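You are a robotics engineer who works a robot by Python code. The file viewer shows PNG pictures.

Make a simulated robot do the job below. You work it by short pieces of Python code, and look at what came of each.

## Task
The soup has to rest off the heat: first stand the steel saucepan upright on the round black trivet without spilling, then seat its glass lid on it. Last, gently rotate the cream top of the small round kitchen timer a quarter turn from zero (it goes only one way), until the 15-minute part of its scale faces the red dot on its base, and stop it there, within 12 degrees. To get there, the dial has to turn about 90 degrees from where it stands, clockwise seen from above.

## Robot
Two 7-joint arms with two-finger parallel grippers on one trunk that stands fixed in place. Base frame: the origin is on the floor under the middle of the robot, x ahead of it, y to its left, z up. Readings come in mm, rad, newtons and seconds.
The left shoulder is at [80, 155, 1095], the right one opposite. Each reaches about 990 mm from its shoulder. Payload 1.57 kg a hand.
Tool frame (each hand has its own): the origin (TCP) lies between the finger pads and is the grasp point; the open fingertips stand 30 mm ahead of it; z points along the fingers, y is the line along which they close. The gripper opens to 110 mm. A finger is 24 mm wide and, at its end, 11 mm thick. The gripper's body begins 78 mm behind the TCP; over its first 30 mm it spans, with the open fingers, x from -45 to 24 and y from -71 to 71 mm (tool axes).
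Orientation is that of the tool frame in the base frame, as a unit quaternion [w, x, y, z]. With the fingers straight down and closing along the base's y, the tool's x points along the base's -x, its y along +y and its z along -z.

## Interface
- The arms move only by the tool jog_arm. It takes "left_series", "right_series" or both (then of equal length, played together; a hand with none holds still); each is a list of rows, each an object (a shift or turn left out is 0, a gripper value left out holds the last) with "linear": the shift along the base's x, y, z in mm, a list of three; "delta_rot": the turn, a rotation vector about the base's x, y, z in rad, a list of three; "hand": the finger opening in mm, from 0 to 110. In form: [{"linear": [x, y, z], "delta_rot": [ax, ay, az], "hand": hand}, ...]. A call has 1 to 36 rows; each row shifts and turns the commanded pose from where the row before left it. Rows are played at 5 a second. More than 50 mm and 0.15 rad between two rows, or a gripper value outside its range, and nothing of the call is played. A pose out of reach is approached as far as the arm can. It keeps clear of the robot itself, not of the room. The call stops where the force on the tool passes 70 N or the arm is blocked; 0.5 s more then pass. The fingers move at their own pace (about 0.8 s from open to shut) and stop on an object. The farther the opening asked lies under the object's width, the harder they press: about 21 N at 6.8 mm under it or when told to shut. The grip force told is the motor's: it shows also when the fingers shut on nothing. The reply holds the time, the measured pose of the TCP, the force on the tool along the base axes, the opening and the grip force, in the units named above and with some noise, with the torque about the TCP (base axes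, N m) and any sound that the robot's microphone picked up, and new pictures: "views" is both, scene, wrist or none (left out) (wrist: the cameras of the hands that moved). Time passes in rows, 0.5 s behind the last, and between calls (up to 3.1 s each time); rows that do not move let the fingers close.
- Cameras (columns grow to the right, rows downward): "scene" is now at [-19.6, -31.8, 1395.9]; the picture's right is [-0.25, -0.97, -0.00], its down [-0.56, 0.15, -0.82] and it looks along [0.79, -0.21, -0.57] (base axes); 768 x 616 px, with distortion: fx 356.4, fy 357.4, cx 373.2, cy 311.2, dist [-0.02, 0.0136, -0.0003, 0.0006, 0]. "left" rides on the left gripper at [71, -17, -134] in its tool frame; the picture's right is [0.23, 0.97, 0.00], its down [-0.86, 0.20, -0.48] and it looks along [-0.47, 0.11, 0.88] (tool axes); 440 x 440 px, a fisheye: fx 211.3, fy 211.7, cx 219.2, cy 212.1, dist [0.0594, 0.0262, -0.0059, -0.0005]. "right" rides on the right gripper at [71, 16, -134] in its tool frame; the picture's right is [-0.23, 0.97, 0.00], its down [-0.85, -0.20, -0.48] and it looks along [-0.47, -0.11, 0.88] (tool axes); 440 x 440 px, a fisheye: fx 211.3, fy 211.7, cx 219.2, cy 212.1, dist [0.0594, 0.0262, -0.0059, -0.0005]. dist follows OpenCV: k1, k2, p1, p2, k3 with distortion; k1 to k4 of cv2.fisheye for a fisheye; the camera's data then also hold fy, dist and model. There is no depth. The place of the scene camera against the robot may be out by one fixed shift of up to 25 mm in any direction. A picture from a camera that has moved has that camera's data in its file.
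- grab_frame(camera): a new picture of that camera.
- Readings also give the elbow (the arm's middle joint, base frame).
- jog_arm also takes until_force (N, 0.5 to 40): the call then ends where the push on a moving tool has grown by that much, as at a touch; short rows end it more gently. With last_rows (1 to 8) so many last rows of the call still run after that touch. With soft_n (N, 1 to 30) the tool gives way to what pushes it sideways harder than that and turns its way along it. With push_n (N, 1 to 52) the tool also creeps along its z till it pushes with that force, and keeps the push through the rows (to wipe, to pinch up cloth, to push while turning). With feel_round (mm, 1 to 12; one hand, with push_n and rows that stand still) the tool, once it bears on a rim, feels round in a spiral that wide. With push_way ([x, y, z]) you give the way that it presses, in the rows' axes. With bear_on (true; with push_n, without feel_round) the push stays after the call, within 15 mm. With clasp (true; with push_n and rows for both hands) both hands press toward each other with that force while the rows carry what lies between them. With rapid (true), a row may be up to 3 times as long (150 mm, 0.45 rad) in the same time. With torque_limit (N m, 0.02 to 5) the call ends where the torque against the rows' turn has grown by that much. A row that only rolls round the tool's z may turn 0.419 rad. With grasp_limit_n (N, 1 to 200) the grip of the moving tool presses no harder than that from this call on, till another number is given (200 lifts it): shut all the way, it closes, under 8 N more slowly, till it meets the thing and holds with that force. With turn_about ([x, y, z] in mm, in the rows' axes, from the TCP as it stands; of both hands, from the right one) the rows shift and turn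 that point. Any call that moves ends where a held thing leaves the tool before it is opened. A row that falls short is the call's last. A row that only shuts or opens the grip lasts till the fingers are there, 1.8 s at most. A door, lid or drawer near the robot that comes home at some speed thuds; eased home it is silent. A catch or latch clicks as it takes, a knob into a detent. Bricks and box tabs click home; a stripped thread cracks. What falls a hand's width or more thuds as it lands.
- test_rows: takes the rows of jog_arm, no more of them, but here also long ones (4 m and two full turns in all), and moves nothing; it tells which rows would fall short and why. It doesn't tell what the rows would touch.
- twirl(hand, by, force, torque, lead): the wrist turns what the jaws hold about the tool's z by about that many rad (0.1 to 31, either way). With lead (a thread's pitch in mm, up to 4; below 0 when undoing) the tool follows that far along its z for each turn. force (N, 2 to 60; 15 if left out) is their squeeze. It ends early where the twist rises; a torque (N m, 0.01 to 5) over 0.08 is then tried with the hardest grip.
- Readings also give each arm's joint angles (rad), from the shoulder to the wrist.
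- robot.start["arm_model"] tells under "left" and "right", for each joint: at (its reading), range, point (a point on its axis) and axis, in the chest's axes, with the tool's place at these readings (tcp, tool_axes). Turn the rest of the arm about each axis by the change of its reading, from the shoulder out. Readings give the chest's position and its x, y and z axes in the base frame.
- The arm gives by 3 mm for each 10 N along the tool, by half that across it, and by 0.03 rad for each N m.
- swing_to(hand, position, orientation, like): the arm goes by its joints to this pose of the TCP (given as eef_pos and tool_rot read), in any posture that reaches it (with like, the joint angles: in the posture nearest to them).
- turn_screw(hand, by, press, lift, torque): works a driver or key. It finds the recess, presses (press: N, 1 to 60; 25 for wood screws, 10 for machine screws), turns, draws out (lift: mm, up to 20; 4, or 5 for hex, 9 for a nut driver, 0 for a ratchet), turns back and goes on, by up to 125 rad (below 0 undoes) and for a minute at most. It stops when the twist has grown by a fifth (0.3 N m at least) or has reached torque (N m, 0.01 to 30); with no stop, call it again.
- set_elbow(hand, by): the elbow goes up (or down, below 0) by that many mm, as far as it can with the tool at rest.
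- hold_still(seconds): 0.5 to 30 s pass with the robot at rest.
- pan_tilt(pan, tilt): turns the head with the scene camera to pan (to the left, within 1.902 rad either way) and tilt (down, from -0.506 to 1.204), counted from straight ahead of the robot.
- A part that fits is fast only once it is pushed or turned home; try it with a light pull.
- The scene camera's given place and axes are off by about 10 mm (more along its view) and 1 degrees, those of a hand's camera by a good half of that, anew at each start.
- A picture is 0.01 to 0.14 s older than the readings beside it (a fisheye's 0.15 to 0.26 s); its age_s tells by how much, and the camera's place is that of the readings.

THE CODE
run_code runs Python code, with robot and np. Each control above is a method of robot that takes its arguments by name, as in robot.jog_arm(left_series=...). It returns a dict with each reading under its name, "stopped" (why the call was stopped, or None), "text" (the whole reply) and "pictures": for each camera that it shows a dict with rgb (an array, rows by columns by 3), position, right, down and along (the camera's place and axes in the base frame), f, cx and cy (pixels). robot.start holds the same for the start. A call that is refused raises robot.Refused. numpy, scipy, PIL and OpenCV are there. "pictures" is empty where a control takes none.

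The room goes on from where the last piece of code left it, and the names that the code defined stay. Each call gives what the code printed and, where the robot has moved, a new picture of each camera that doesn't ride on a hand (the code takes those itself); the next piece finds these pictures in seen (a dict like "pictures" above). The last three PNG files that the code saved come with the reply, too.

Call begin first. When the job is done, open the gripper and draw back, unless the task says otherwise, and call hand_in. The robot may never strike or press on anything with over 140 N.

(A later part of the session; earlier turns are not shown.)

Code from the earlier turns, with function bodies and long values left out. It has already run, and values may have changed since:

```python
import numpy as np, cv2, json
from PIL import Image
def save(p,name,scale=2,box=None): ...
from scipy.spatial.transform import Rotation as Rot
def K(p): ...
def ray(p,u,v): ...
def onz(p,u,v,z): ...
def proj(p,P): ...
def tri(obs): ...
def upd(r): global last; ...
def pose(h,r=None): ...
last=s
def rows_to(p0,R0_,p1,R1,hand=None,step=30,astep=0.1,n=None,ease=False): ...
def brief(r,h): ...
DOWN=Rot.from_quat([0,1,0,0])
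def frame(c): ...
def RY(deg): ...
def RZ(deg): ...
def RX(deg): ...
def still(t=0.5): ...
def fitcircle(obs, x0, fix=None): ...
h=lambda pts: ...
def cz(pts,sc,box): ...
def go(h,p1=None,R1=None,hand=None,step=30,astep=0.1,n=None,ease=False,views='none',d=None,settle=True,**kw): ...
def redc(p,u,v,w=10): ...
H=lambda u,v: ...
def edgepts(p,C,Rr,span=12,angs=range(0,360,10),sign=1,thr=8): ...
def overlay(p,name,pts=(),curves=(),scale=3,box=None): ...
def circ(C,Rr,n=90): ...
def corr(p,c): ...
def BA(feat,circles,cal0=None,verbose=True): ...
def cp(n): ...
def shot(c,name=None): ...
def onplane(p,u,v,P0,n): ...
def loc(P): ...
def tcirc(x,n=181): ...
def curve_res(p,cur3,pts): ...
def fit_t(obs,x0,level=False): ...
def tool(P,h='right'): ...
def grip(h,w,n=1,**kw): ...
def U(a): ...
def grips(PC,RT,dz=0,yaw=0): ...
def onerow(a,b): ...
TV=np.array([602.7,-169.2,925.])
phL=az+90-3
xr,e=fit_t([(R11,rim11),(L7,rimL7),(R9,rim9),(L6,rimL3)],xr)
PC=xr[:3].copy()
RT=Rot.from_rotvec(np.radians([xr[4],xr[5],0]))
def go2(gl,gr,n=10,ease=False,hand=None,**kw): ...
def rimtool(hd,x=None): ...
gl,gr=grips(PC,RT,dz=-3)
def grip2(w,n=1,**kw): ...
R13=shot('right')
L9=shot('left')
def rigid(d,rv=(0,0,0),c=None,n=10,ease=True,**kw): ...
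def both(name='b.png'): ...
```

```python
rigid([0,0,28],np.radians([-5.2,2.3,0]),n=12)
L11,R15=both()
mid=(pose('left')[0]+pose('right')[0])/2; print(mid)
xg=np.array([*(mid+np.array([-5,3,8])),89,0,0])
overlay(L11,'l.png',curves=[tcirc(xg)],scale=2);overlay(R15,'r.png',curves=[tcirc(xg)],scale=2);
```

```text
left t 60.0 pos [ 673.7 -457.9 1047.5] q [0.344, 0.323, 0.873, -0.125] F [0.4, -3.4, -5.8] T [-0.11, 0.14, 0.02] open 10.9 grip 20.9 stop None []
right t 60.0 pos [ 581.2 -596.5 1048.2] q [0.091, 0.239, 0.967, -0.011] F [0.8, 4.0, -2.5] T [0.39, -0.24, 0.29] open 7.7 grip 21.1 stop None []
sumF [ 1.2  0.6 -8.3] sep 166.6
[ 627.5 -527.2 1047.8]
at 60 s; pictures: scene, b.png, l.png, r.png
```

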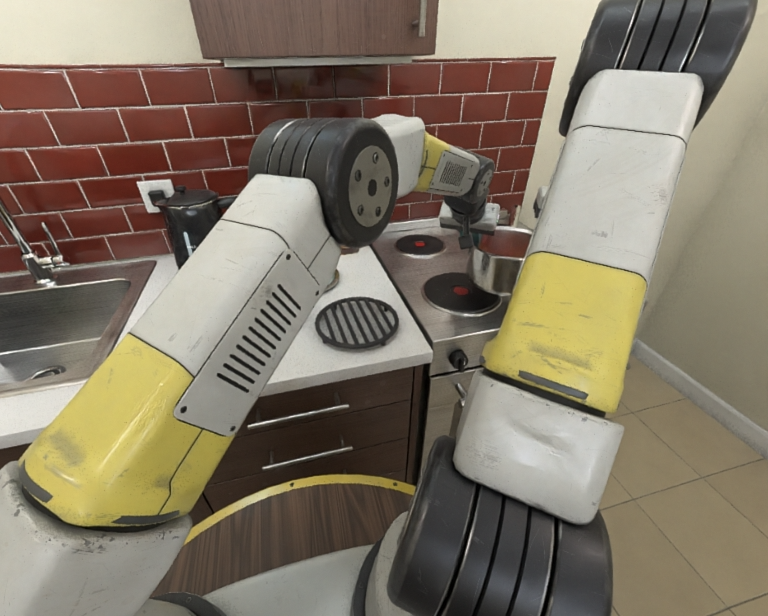

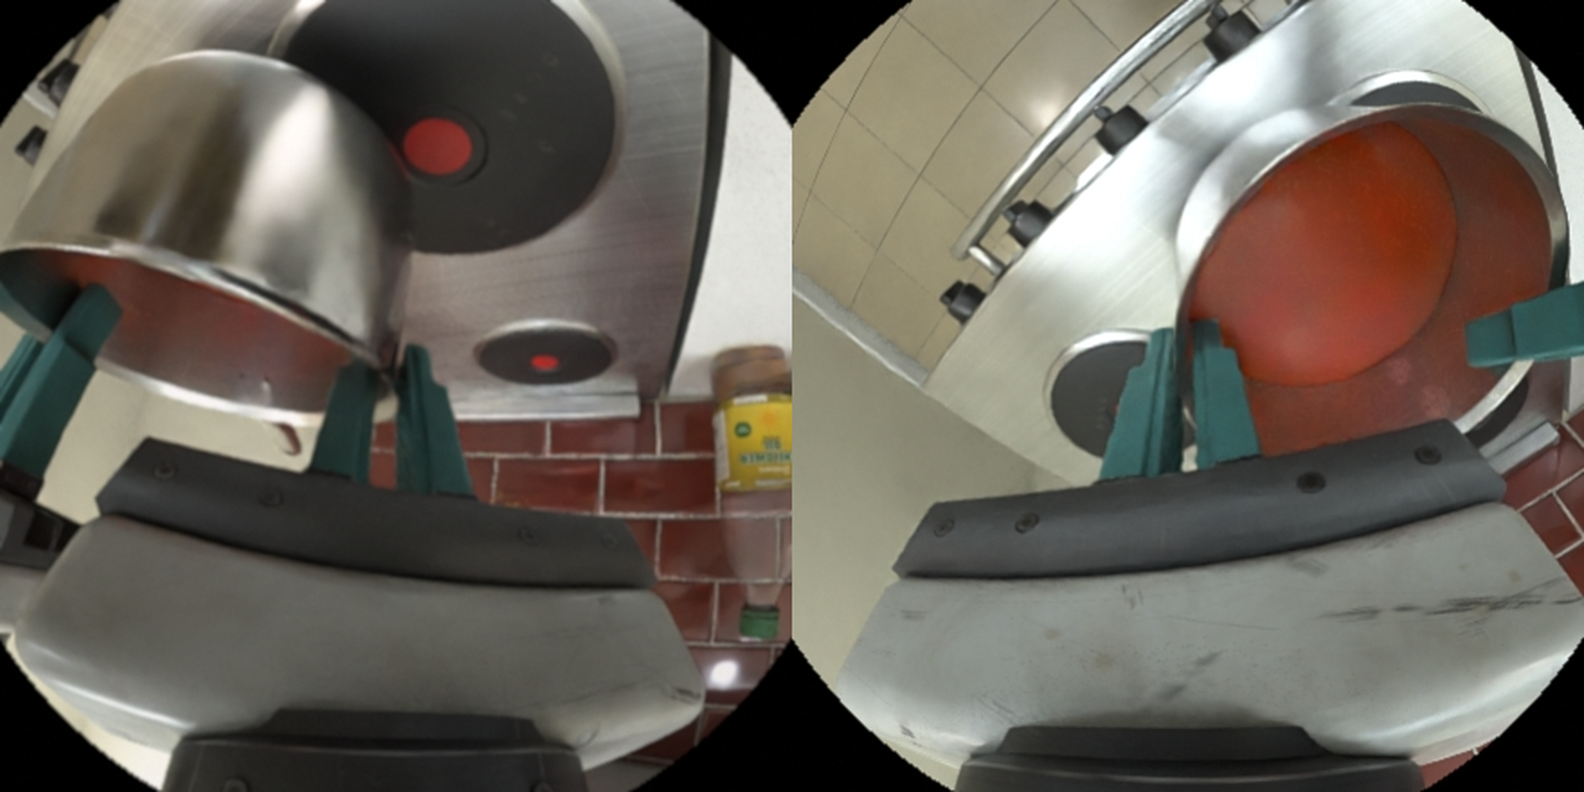

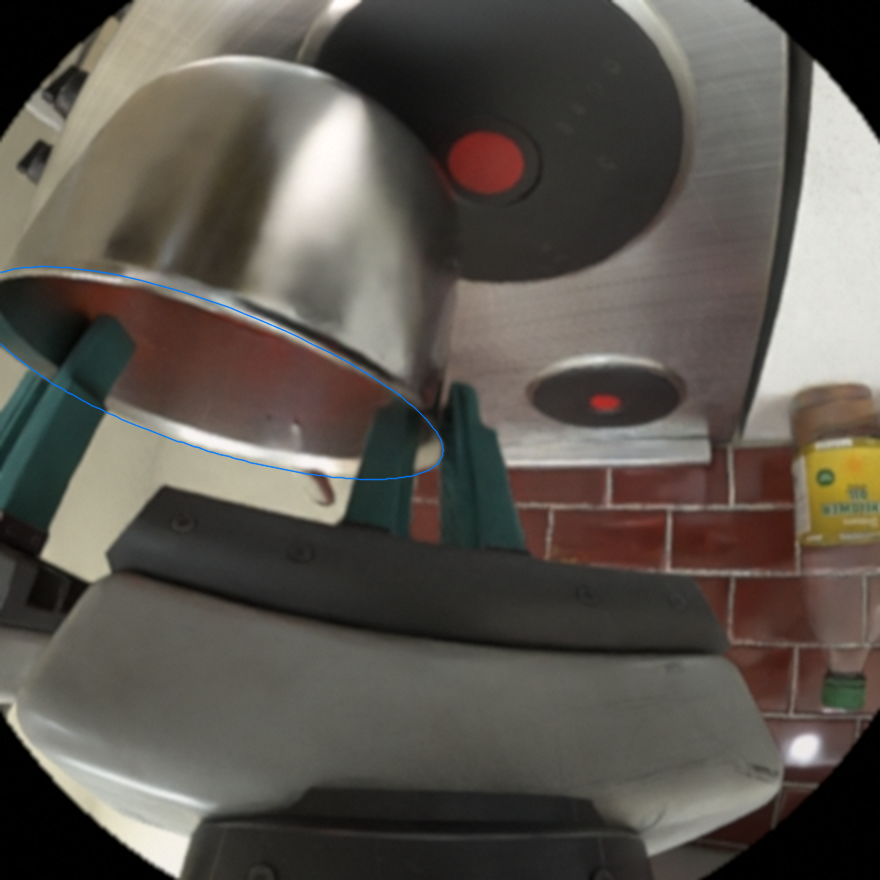

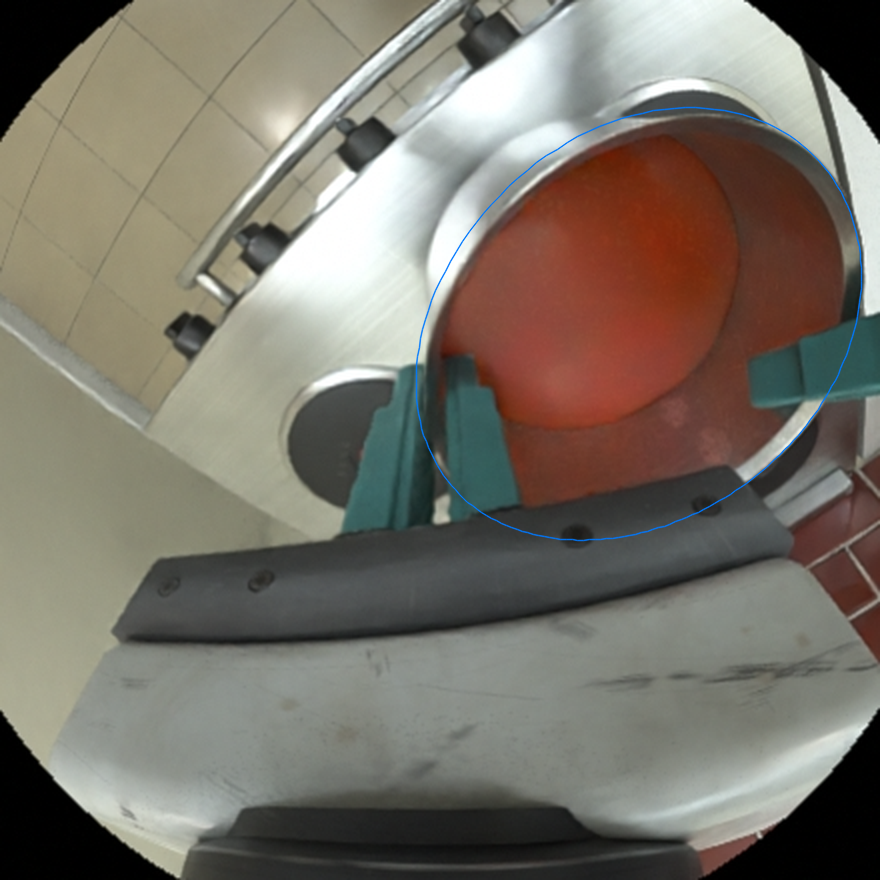

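```python
rimL11=h([(0,275),(60,269),(130,277),(200,293),(270,320),(340,355),(400,390),(442,445),(415,472),(340,477),(250,462),(170,438),(60,390)])
rimR15=h([(428,345),(438,295),(470,237),(515,187),(570,146),(630,120),(700,111),(770,126),(825,170),(858,240),(860,295),(815,415),(760,475)])
xg,e=fit_t([(L11,rimL11),(R15,rimR15)],xg); print(xg,e); off=xg[:3]-mid; print(off)
rigid([-10,150,3],n=25)
L12,R16=both()
```

```text
[ 623.3 -523.4 1055.9   88.6   -0.5    0.1] 0.7120767021058422
[-4.2  3.8  8. ]
left t 65.6 pos [ 663.3 -308.1 1054.3] q [0.346, 0.322, 0.872, -0.126] F [1.6, -2.3, -6.8] T [-0.2, 0.13, 0.02] open 10.8 grip 20.8 stop None []
right t 65.6 pos [ 570.6 -446.2 1052.5] q [0.089, 0.239, 0.967, -0.012] F [-0.7, 2.1, -1.6] T [0.54, -0.28, 0.51] open 7.7 grip 21.1 stop None []
sumF [ 0.9 -0.2 -8.4] sep 166.3
at 66 s; pictures: scene, b.png
```

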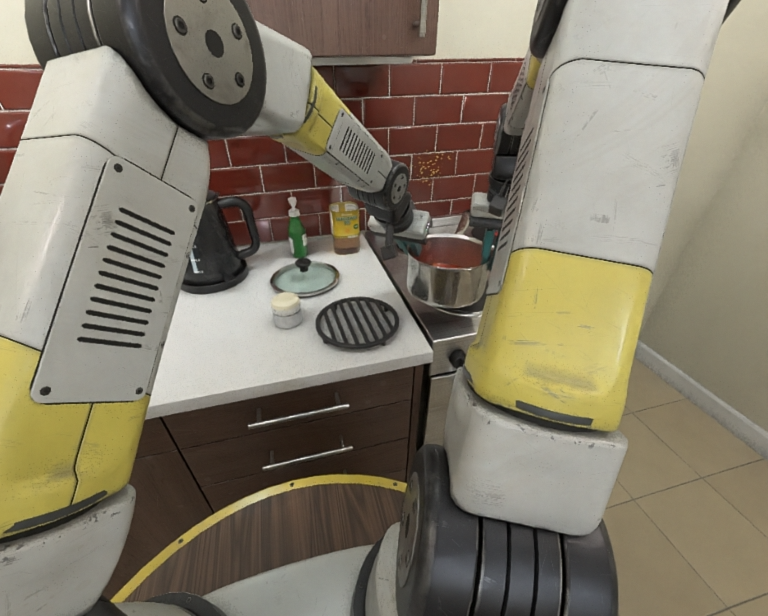

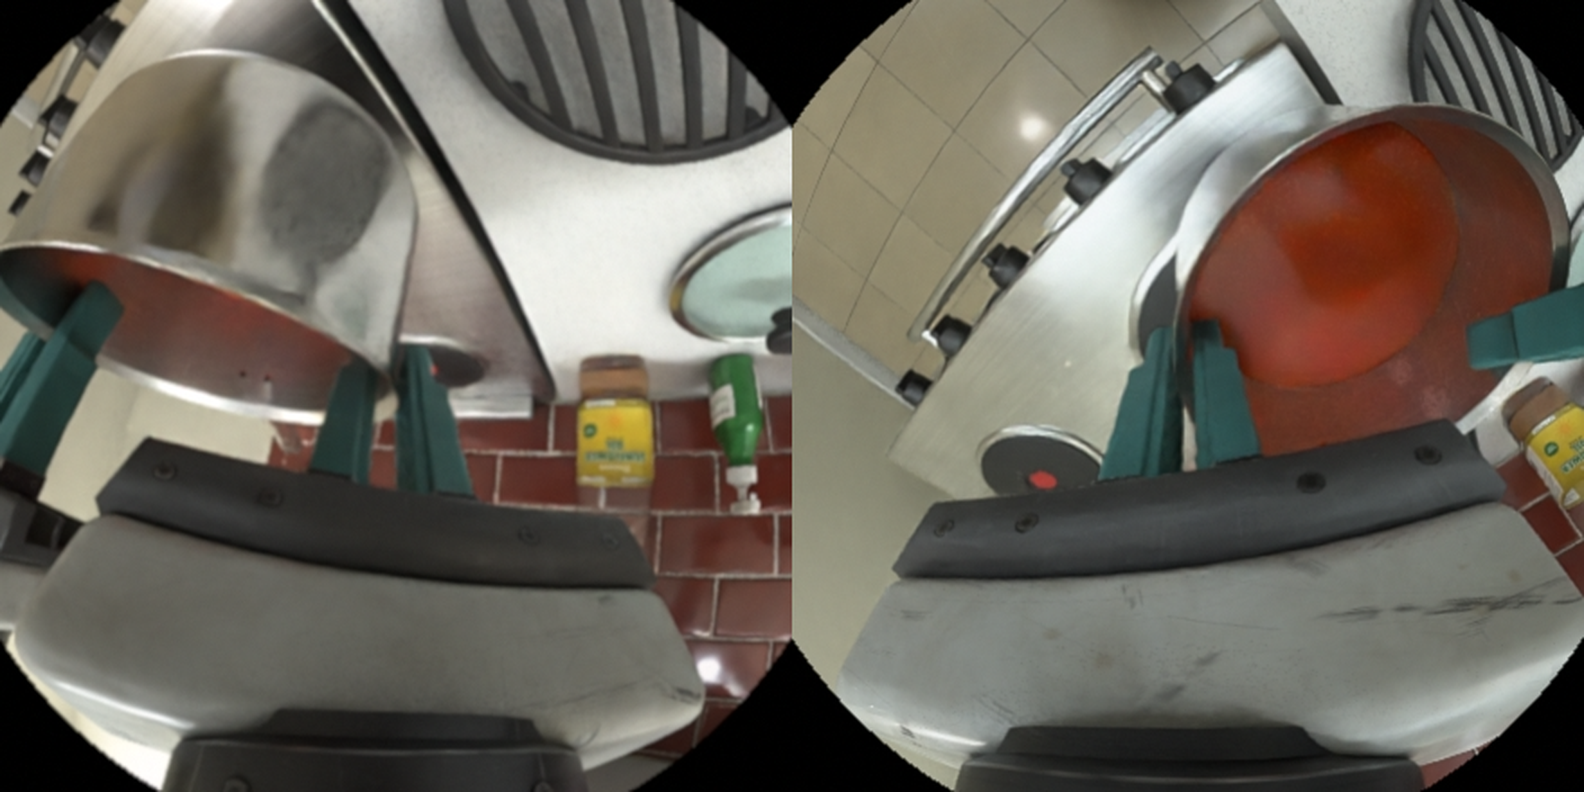

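```python
def panC(): return (pose('left')[0]+pose('right')[0])/2+off
d=TV-panC(); d[2]=0; print(d)
t=robot.test_rows(left_series=[{'linear':d.tolist()},{'linear':[0,0,-40]}],right_series=[{'linear':d.tolist()},{'linear':[0,0,-40]}]); print(t['text'])
overlay(L12,'l.png',curves=[circ([602.7,-169.2,921],90.8)],scale=2)
if 'every row' in t['text']:
    rigid(d,n=32)
    L13,R17=both(); print(panC())
```

```text
[-10.1 204.1   0. ]
every row is in reach
left t 72.6 pos [ 654.4 -104.6 1052.2] q [0.346, 0.324, 0.872, -0.127] F [2.7, -1.9, -7.6] T [-0.18, 0.2, -0.12] open 10.8 grip 20.3 stop None []
right t 72.6 pos [ 562.  -241.6 1050.6] q [0.091, 0.24, 0.967, -0.01] F [-2.2, 1.5, -0.8] T [0.61, -0.33, 0.55] open 7.7 grip 20.3 stop None []
sumF [ 0.5 -0.4 -8.4] sep 165.3
[ 604.  -169.3 1059.4]
at 73 s; pictures: scene, l.png, b.png
```

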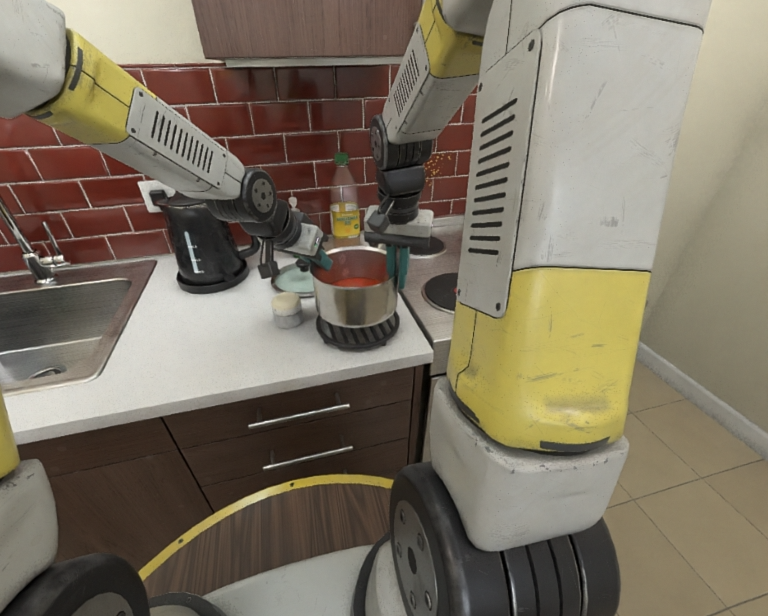

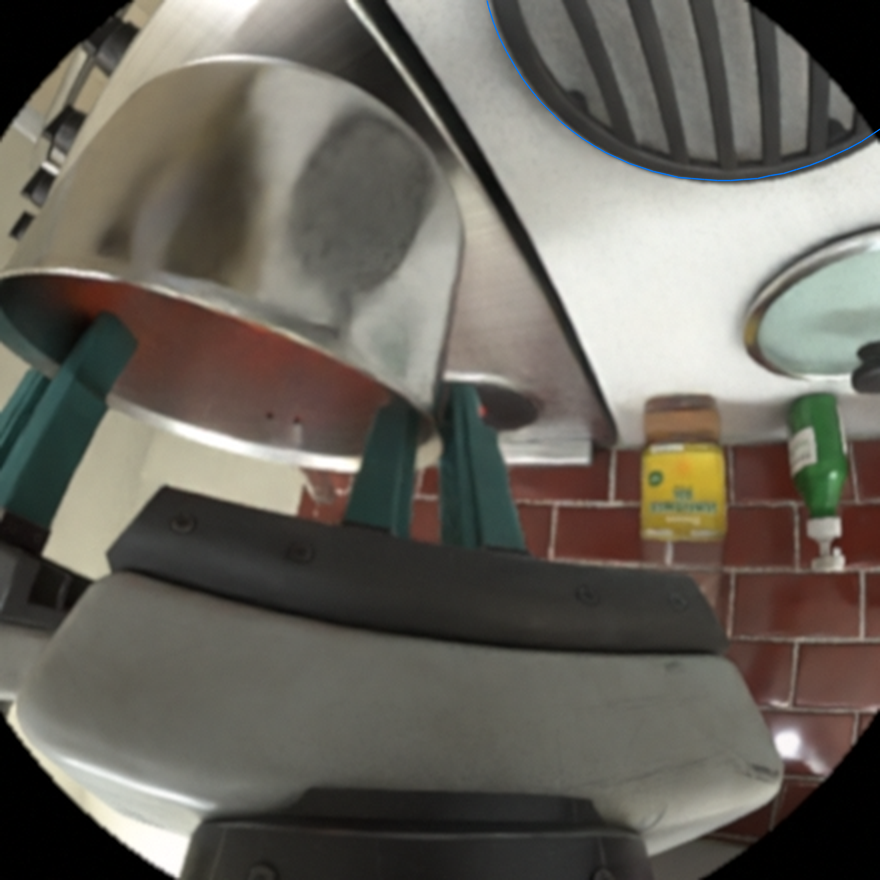

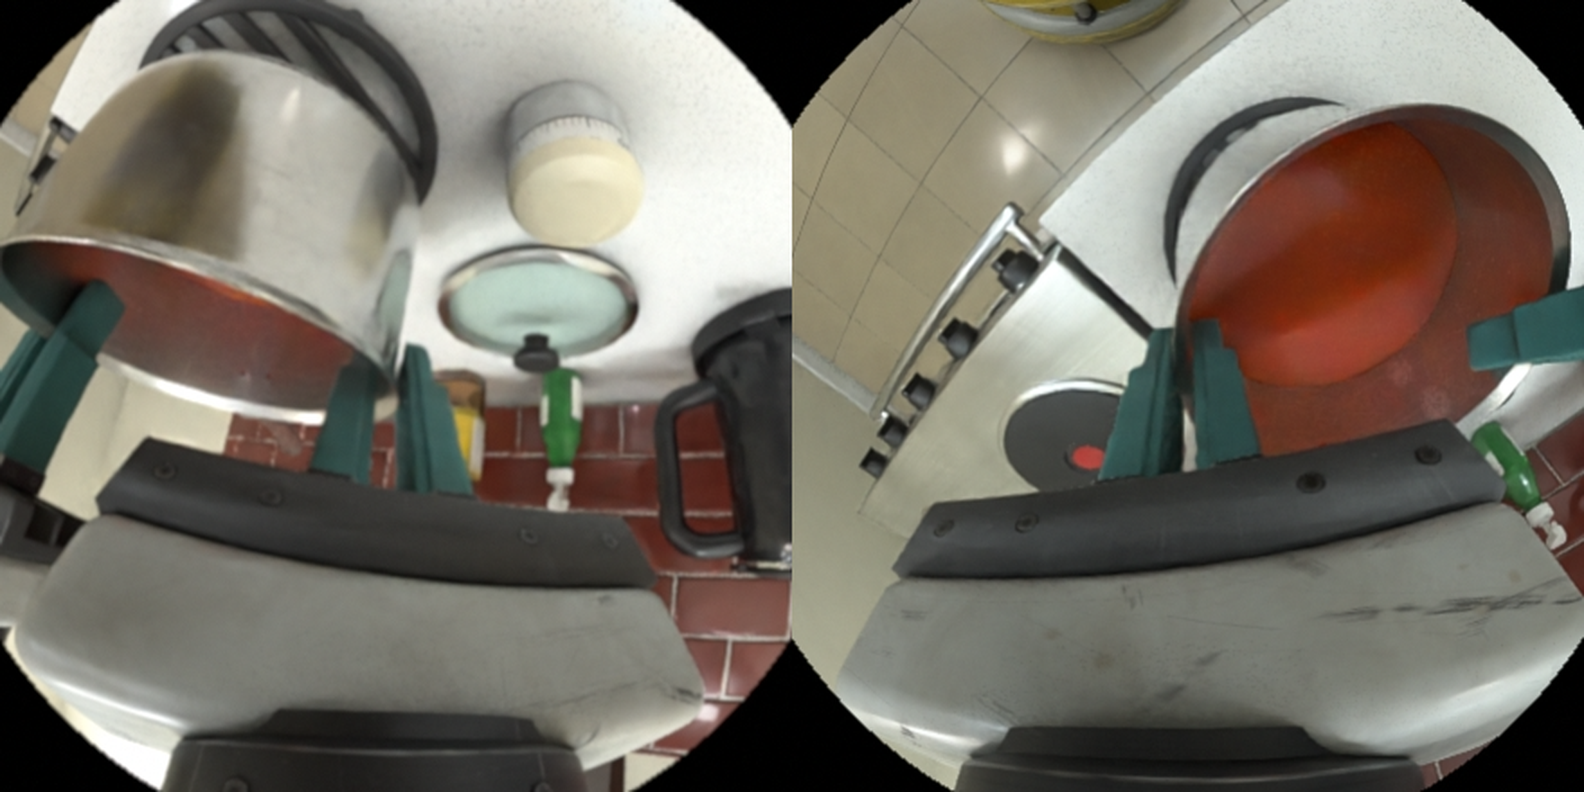

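```python
rigid([-1,0,-22],n=10)
for i in range(12):
    rigid([0,0,-3],n=3,ease=False)
    Fz=last['left_ft_force'][2]+last['right_ft_force'][2]
    print('C',panC())
    if Fz>-3: break
L14,R18=both()
save(shot('scene'),'s.png',5,(260,210,440,370))
```

```text
left t 75.5 pos [ 652.9 -102.6 1030.1] q [0.345, 0.324, 0.872, -0.127] F [2.3, -1.5, -6.7] T [-0.2, 0.17, -0.1] open 11.0 grip 21.1 stop None []
right t 75.5 pos [ 559.5 -241.3 1030.5] q [0.089, 0.239, 0.967, -0.013] F [-2.5, 0.8, -2.0] T [0.5, -0.26, 0.54] open 7.7 grip 21.5 stop None []
sumF [-0.2 -0.7 -8.7] sep 167.2
left t 76.9 pos [ 651.6 -102.3 1027.2] q [0.346, 0.323, 0.872, -0.127] F [2.5, -0.9, -6.1] T [-0.19, 0.19, -0.09] open 11.0 grip 21.1 stop None []
right t 76.9 pos [ 561.2 -241.5 1028.3] q [0.089, 0.239, 0.967, -0.013] F [-2.5, 0.9, -2.9] T [0.52, -0.25, 0.54] open 7.7 grip 20.9 stop None []
sumF [ 0.  0. -9.] sep 166.0
C [ 602.2 -168.1 1035.8]
left t 78.3 pos [ 652.5 -104.  1025.1] q [0.345, 0.324, 0.871, -0.127] F [0.6, -2.5, -5.7] T [-0.21, 0.2, -0.24] open 11.0 grip 21.2 stop None []
right t 78.3 pos [ 560.1 -242.7 1025.6] q [0.089, 0.238, 0.967, -0.013] F [-1.6, 0.4, -1.9] T [0.48, -0.27, 0.47] open 7.5 grip 20.7 stop None []
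sumF [-1.  -2.1 -7.6] sep 166.7
C [ 602.1 -169.5 1033.4]
left t 79.6 pos [ 651.2 -102.9 1023.3] q [0.345, 0.323, 0.872, -0.126] F [2.2, -2.2, -7.0] T [-0.16, 0.16, -0.15] open 11.0 grip 21.0 stop None []
right t 79.6 pos [ 559.6 -241.3 1022.9] q [0.09, 0.238, 0.967, -0.012] F [-1.9, 2.4, -2.1] T [0.5, -0.32, 0.56] open 7.6 grip 21.0 stop None []
sumF [ 0.3  0.2 -9.1] sep 166.0
C [ 601.2 -168.3 1031.1]
left t 81.2 pos [ 652.1 -102.8 1018.2] q [0.345, 0.325, 0.871, -0.128] F [0.1, -3.1, -6.8] T [-0.2, 0.26, -0.19] open 11.0 grip 21.4 stop None []
right t 81.2 pos [ 560.4 -242.  1018.8] q [0.09, 0.239, 0.967, -0.012] F [-0.2, 2.4, -2.4] T [0.5, -0.29, 0.5] open 7.6 grip 20.8 stop None []
sumF [-0.1 -0.7 -9.2] sep 166.7
C [ 602.1 -168.6 1026.5]
left t 82.5 pos [ 652.1 -102.2 1016.8] q [0.346, 0.324, 0.871, -0.127] F [0.8, -2.9, -5.5] T [-0.17, 0.17, -0.13] open 11.0 grip 21.2 stop None []
right t 82.5 pos [ 559.5 -241.8 1014.9] q [0.091, 0.238, 0.967, -0.012] F [-0.9, 3.3, -0.9] T [0.51, -0.4, 0.48] open 7.6 grip 21.4 stop None []
sumF [-0.1  0.4 -6.4] sep 167.5
C [ 601.6 -168.2 1023.9]
left t 83.8 pos [ 652.2 -103.4 1015.9] q [0.349, 0.323, 0.87, -0.128] F [2.3, -0.7, 2.8] T [-0.34, -0.01, -0.14] open 11.0 grip 20.7 stop None []
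right t 83.8 pos [ 558.8 -242.3 1015.6] q [0.093, 0.238, 0.967, -0.013] F [-2.7, 3.6, 3.5] T [0.45, -0.39, 0.52] open 7.6 grip 21.2 stop None []
sumF [-0.4  2.9  6.3] sep 167.4
C [ 601.3 -169.  1023.8]
at 84 s; pictures: scene, b.png, s.png
```

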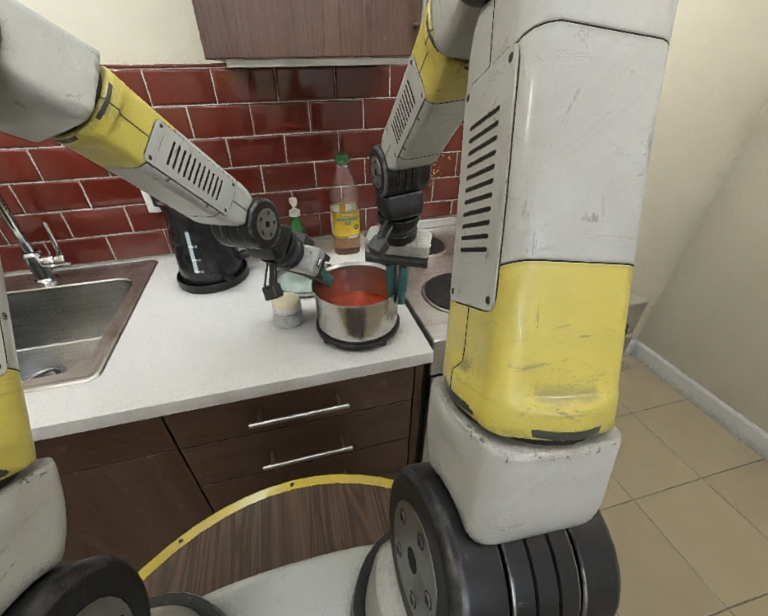

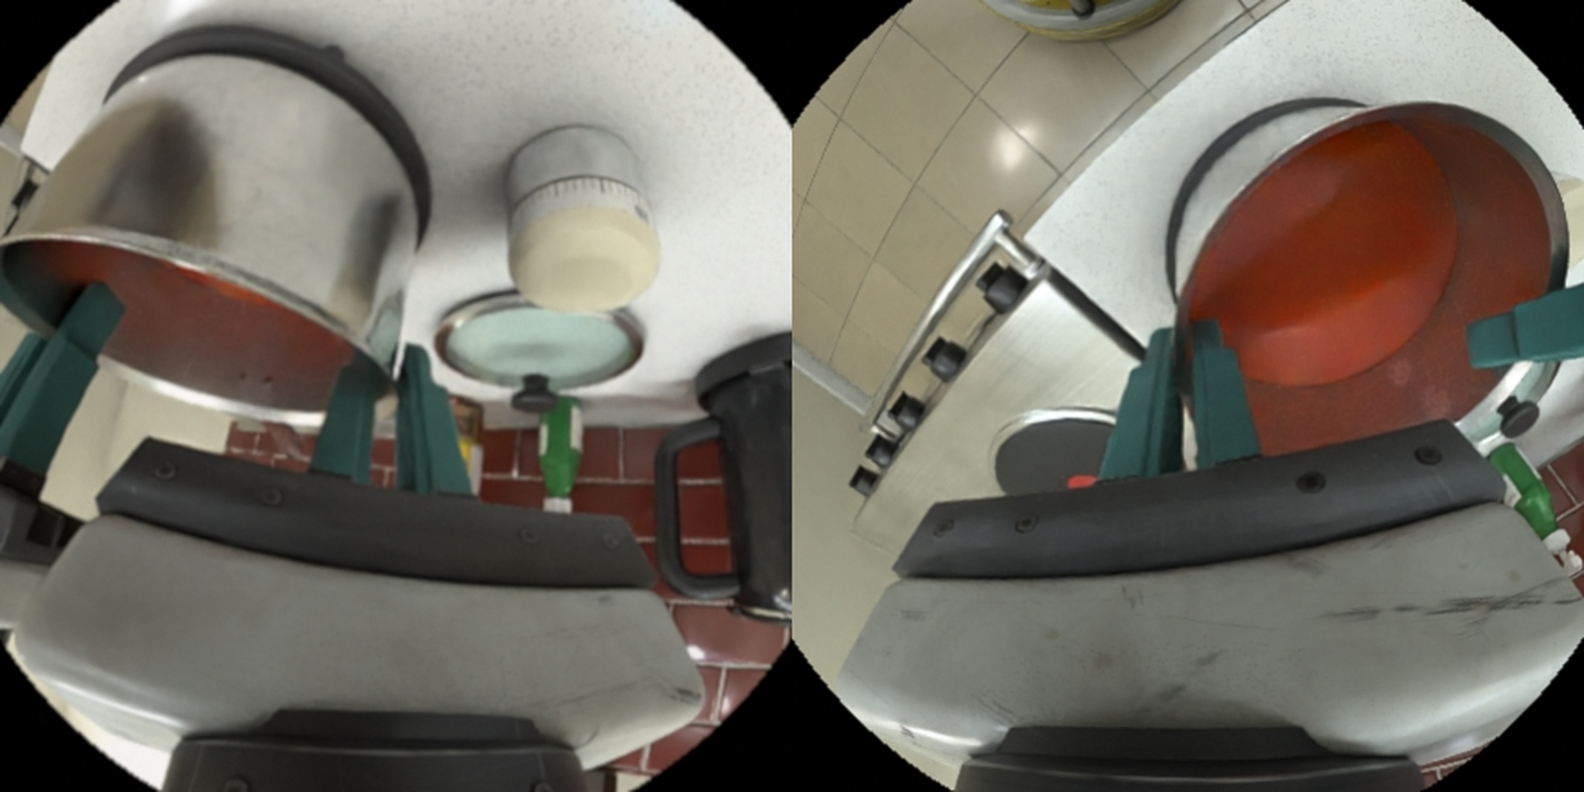

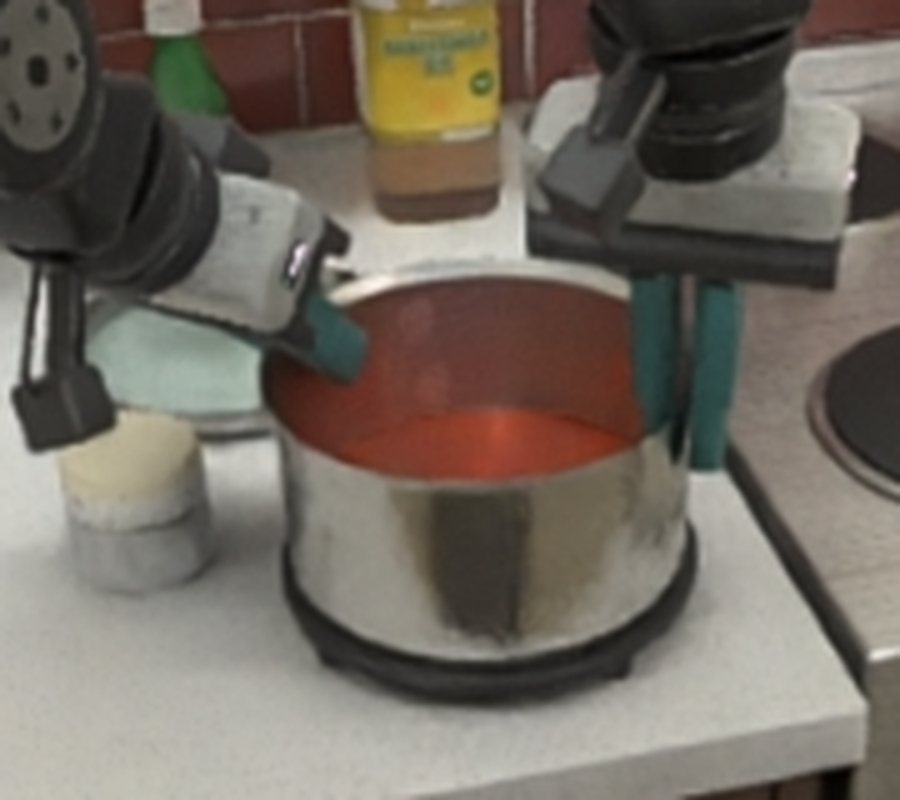

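```python
rigid([0,0,1],n=2,ease=False)
grip2(18,2); grip2(36)
rigid([0,0,75],n=10,until_force=5)
L15=shot('left','L15');R19=shot('right','R19');S1=shot('scene','S1')
xp=np.array([601.5,-169,1024,88.6,0,0])
overlay(L15,'l.png',curves=[tcirc(xp)],scale=2);overlay(R19,'r.png',curves=[tcirc(xp)],scale=2);
```

```text
left t 84.8 pos [ 651.3 -104.8 1016.4] q [0.348, 0.323, 0.871, -0.127] F [1.3, 0.4, -0.8] T [-0.29, 0.07, -0.09] open 10.9 grip 20.8 stop None []
right t 84.8 pos [ 560.3 -243.7 1013.9] q [0.093, 0.238, 0.967, -0.013] F [-2.1, 2.5, 0.6] T [0.45, -0.48, 0.57] open 7.6 grip 20.9 stop None []
sumF [-0.8  2.9 -0.2] sep 166.1
left t 87.5 pos [ 652.2 -103.3 1014.5] q [0.346, 0.324, 0.871, -0.128] F [-0.2, -0.7, -0.1] T [-0.02, 0.01, -0.01] open 17.4 grip 0.2 stop None []
right t 87.5 pos [ 557.5 -244.1 1012.4] q [0.088, 0.246, 0.965, -0.021] F [0.9, 0.0, 1.1] T [-0.01, 0.0, -0.02] open 18.0 grip 0.0 stop None []
left t 88.9 pos [ 653.6 -104.  1016.9] q [0.346, 0.324, 0.872, -0.127] F [-0.6, 0.9, 0.1] T [0.0, 0.01, 0.01] open 35.6 grip 0.1 stop None []
right t 88.9 pos [ 557.6 -244.3 1012.6] q [0.087, 0.246, 0.965, -0.021] F [0.1, -0.6, -0.8] T [0.04, 0.0, -0.02] open 35.7 grip 0.0 stop None []
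left t 93.4 pos [ 652.5 -102.7 1089. ] q [0.346, 0.321, 0.873, -0.122] F [-0.3, -0.2, 0.5] T [0.04, 0.0, -0.01] open 35.6 grip 0.2 stop None []
right t 93.4 pos [ 560.8 -243.6 1088.1] q [0.087, 0.246, 0.965, -0.021] F [0.2, -0.3, -0.4] T [0.04, -0.03, 0.0] open 35.7 grip 0.1 stop None []
sumF [-0.1 -0.5  0.1] sep 168.1
at 93 s; pictures: scene, l.png, r.png
```

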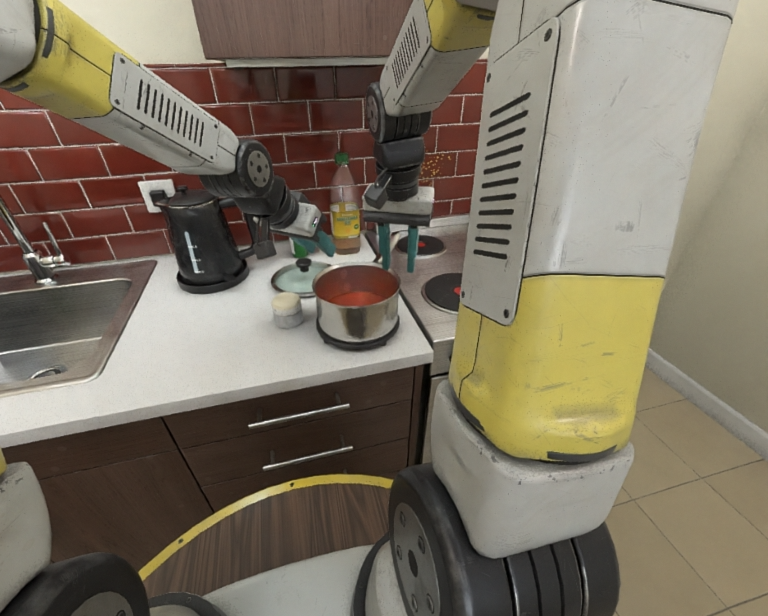

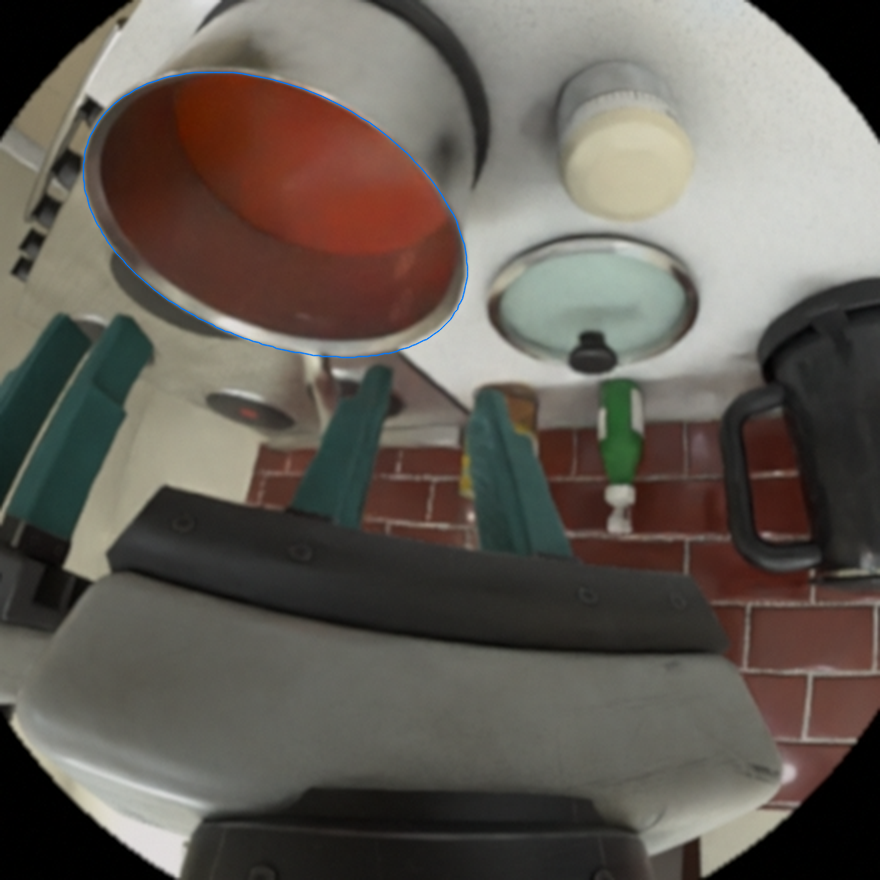

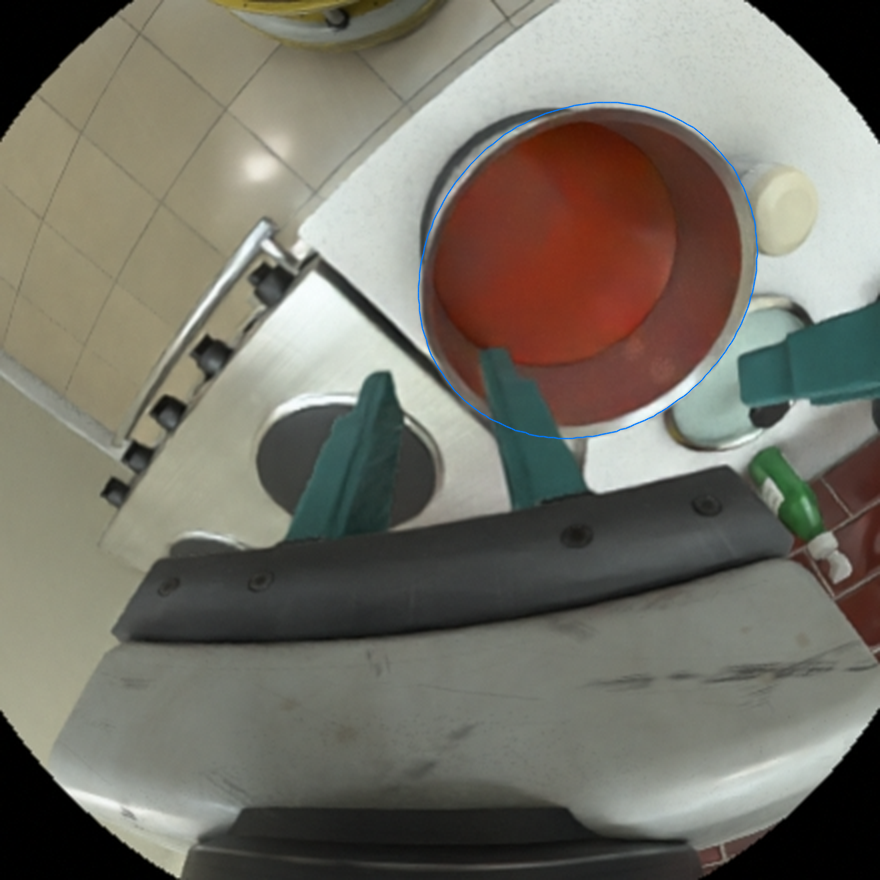

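```python
lidL15=h([(489,300),(505,265),(545,243),(600,235),(655,245),(690,272),(699,305),(680,342),(635,365),(545,360),(505,335)])
lidL1=h([(452,475),(462,440),(490,412),(535,401),(470,510),(500,527),(535,529)])
lidR2=h([(744,255),(755,215),(785,185),(820,174),(848,188),(854,220),(835,262),(800,287),(765,289)])
lidS=cz([(84,445),(110,398),(170,371),(270,368),(330,383),(356,420),(335,468),(270,499),(215,508)],4,(250,170))
xl,e=fit_t([(L15,lidL15),(cp('L1'),lidL1),(cp('R2'),lidR2),(cp('S0'),lidS)],[830,-80,915,88,0,0],True); print(xl,e)
print('knob',tri([(L15,*H(592,359)),(cp('L1'),*H(539,498)),(cp('R2'),*H(823,258)),(cp('S0'),*cz([(215,368)],4,(250,170))[0])]))
print('kettle handle',tri([(L15,*H(728,530)),(cp('S0'),247,205)]))
print('soap top',tri([(L15,*H(620,525)),(cp('S0'),292.5,199),(cp('R2'),*H(818,400))]))
print('timer top',tri([(L15,*H(630,180)),(cp('L1'),*H(570,337)),(cp('S0'),*cz([(143,517)],4,(250,170))[0]),(cp('R1'),*H(831,329))]))
print('cabinet',tri([(cp('S0'),437,55),(cp('S0'),437,55.001),(L15,220,220)])[0]*0, [onplane(cp('S0'),437,55,np.array([x,0,0.]),np.array([1,0,0.])) for x in (700,750,800)])
print('wall',onz(cp('S0'),330,236,909))
save(L14,'l.png',6,(220,50,380,250))
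```

```text
[832.7 -79.  914.4  91.7   0.   -0. ] 1.045841955220658
knob (array([830.8, -79.5, 961. ]), [1.2, 2.1, 1.6, 1.6])
kettle handle (array([ 942.8,   33.2, 1080.8]), [4.3, 4.3])
soap top (array([ 990.4,  -78.5, 1068.9]), [2.9, 1.5, 3.4])
timer top (array([660. , -25.1, 965.3]), [4.1, 0.8, 0.5, 3.3])
cabinet [ 0. -0.  0.] [array([ 700. , -344.8, 1391. ]), array([ 750. , -366.2, 1391. ]), array([ 800. , -387.6, 1391. ])]
wall [1084.4 -187.2  909. ]
at 93 s; pictures: l.png
```

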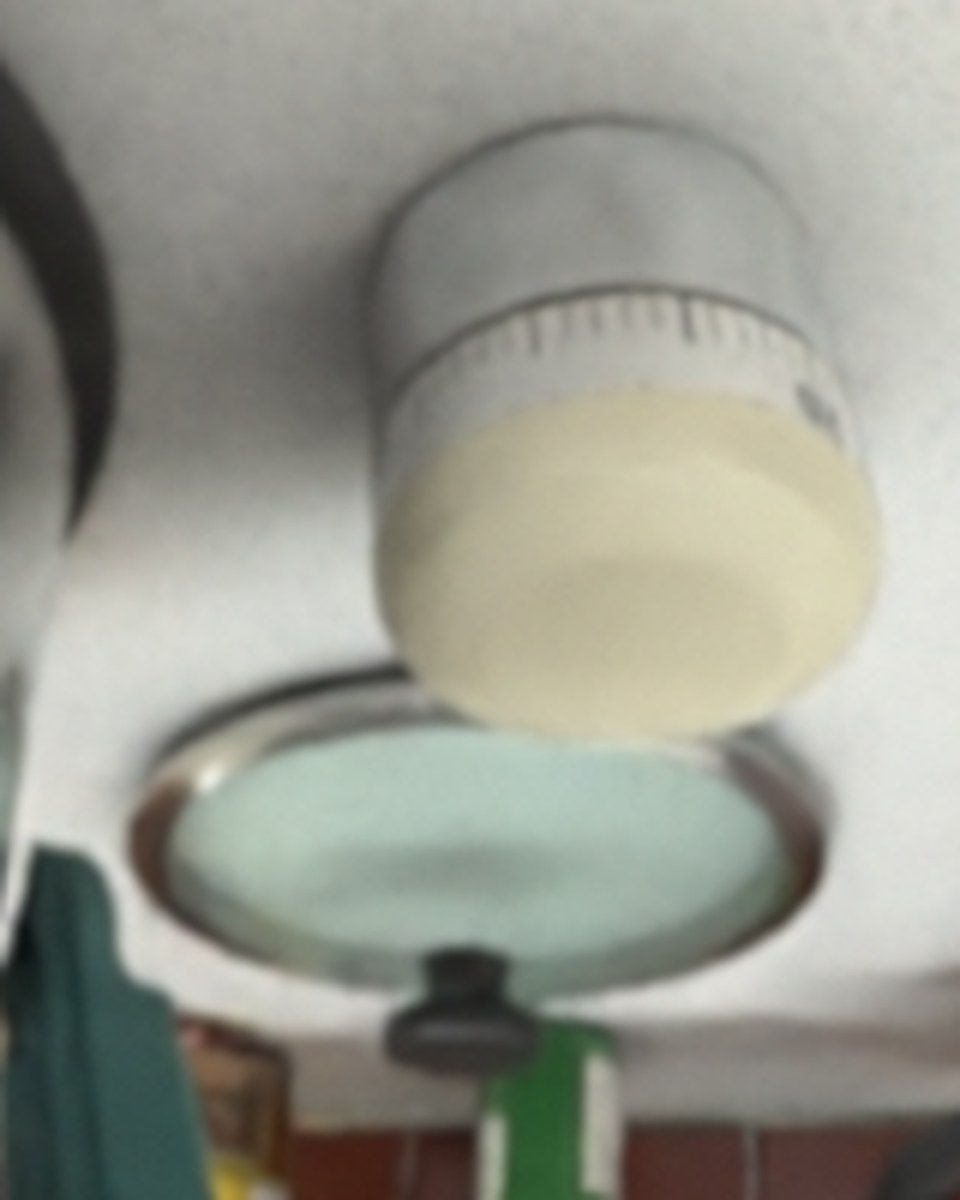

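```python
go('left',[640,90,1100],RZ(-50)*RY(-40)*DOWN,hand=110,step=25)
RL=RZ(5)*RY(-22)*DOWN
KN=np.array([831.5,-79.3,959.])
go('right',[700,-130,1100],RL,hand=70,step=25)
go('right',KN+np.array([-5,0,75]),RL,step=20)
print(last['right_elbow'])
R20=shot('right','R20');L16=shot('left','L16')
overlay(R20,'r.png',curves=[tcirc(xl),circ(KN,17)],scale=2);overlay(L16,'l.png',curves=[tcirc(xl),circ(KN,17),tcirc(xp)],scale=2);
```

```text
left t 96.4 pos [ 637.7   90.9 1100.4] q [0.31, 0.397, 0.852, -0.146] F [-0.7, 0.3, -0.5] T [0.0, -0.01, -0.02] open 109.7 grip 0.0 stop None []
right t 99.0 pos [ 700.4 -132.5 1098.3] q [0.191, -0.044, 0.981, 0.012] F [0.3, -0.3, 0.4] T [-0.03, 0.02, -0.01] open 69.7 grip 0.1 stop None []
right t 102.2 pos [ 826.6  -78.1 1032.9] q [0.19, -0.044, 0.981, 0.007] F [0.4, 1.2, 0.9] T [0.01, 0.03, 0.01] open 69.7 grip 0.1 stop None []
[395.3, -155.8, 1332.0]
at 102 s; pictures: scene, r.png, l.png
```

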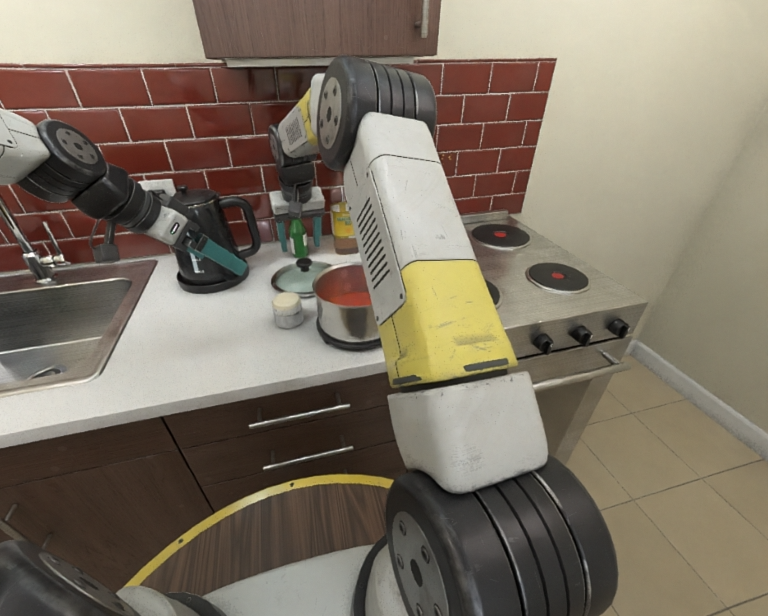

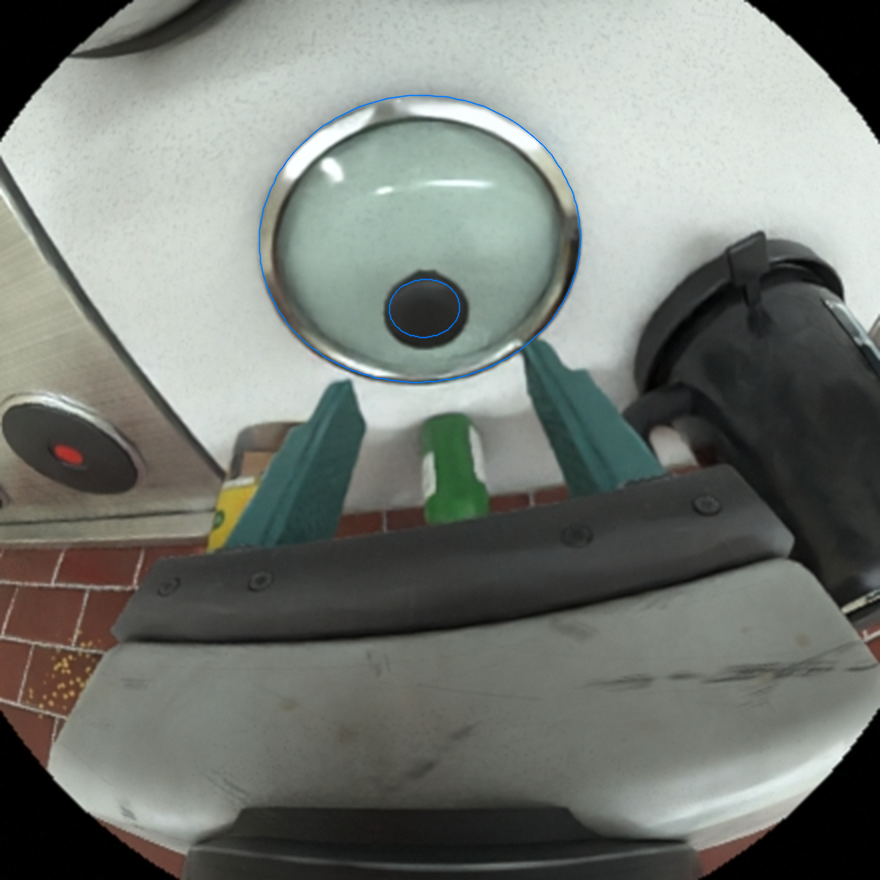

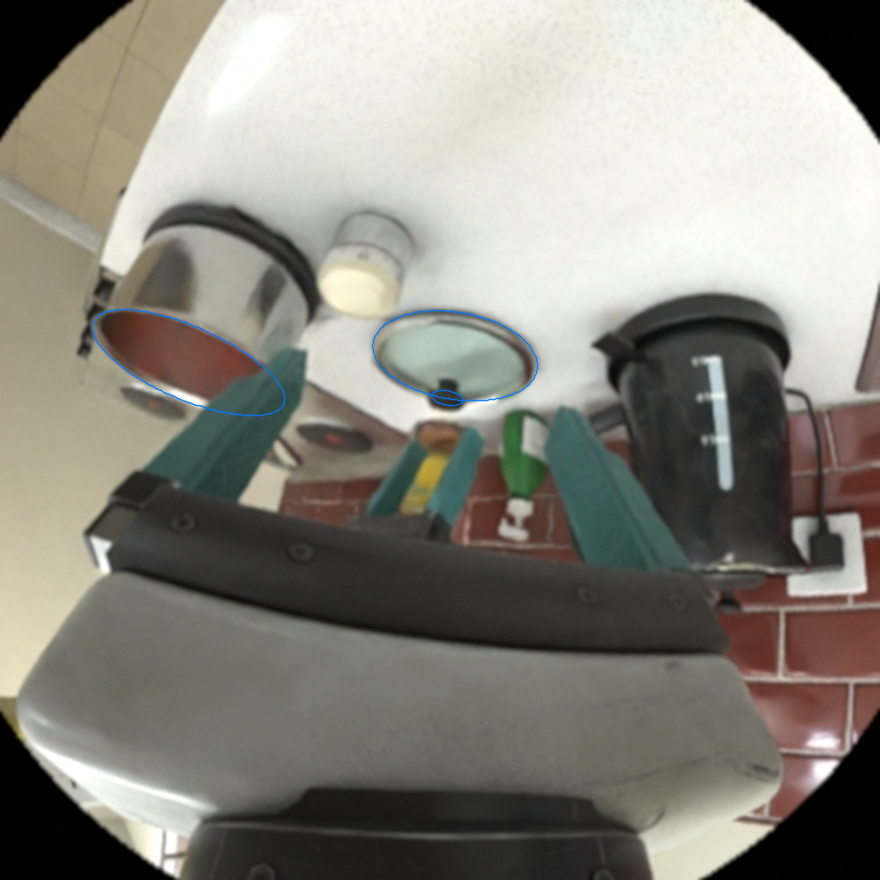

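```python
kn20=h([(384,312),(395,284),(452,281),(468,310),(455,339),(424,349),(396,338)])
kn16=h([(427,399),(433,408),(446,411),(460,409),(466,401)])
print(fit_t([(R20,kn20),(L16,kn16)],[831,-79,961,20,0,0],True))
n_=U(-15+90); o_=L14['position']; 
dirh=(KN-o_); dirh[2]=0; dirh/=np.linalg.norm(dirh)
for uv in [(465,950),(465,1000),(387,1040),(540,1040),(465,1075)]:
    print(onplane(L14,*cz([uv],6,(220,50))[0],KN,dirh))
KN=np.array([831.5,-78.7,961.5])
zt=RL.apply([0,0,1])
go('right',KN-zt*13,RL,step=8,until_force=3)
L17,R21=both()
overlay(R21,'r.png',curves=[circ(KN,20),np.array([pose('right')[0]+pose('right')[1].apply([0,0,z]) for z in (0,13,30)])],scale=4,box=(120,110,320,290));
```

```text
(array([830.2, -78.3, 964.8,  20.9,  -0. ,  -0. ]), np.float64(0.6368369459743958))
[831.4 -79.6 937.8]
[831.5 -79.2 951.3]
[827.6 -97.8 962.7]
[835.5 -60.6 961. ]
[831.7 -78.4 970.8]
right t 105.6 pos [825.8 -77.7 976.1] q [0.189, -0.044, 0.981, 0.007] F [0.9, 0.7, 0.2] T [-0.03, 0.01, 0.0] open 69.7 grip 0.1 stop None []
at 106 s; pictures: scene, b.png, r.png
```

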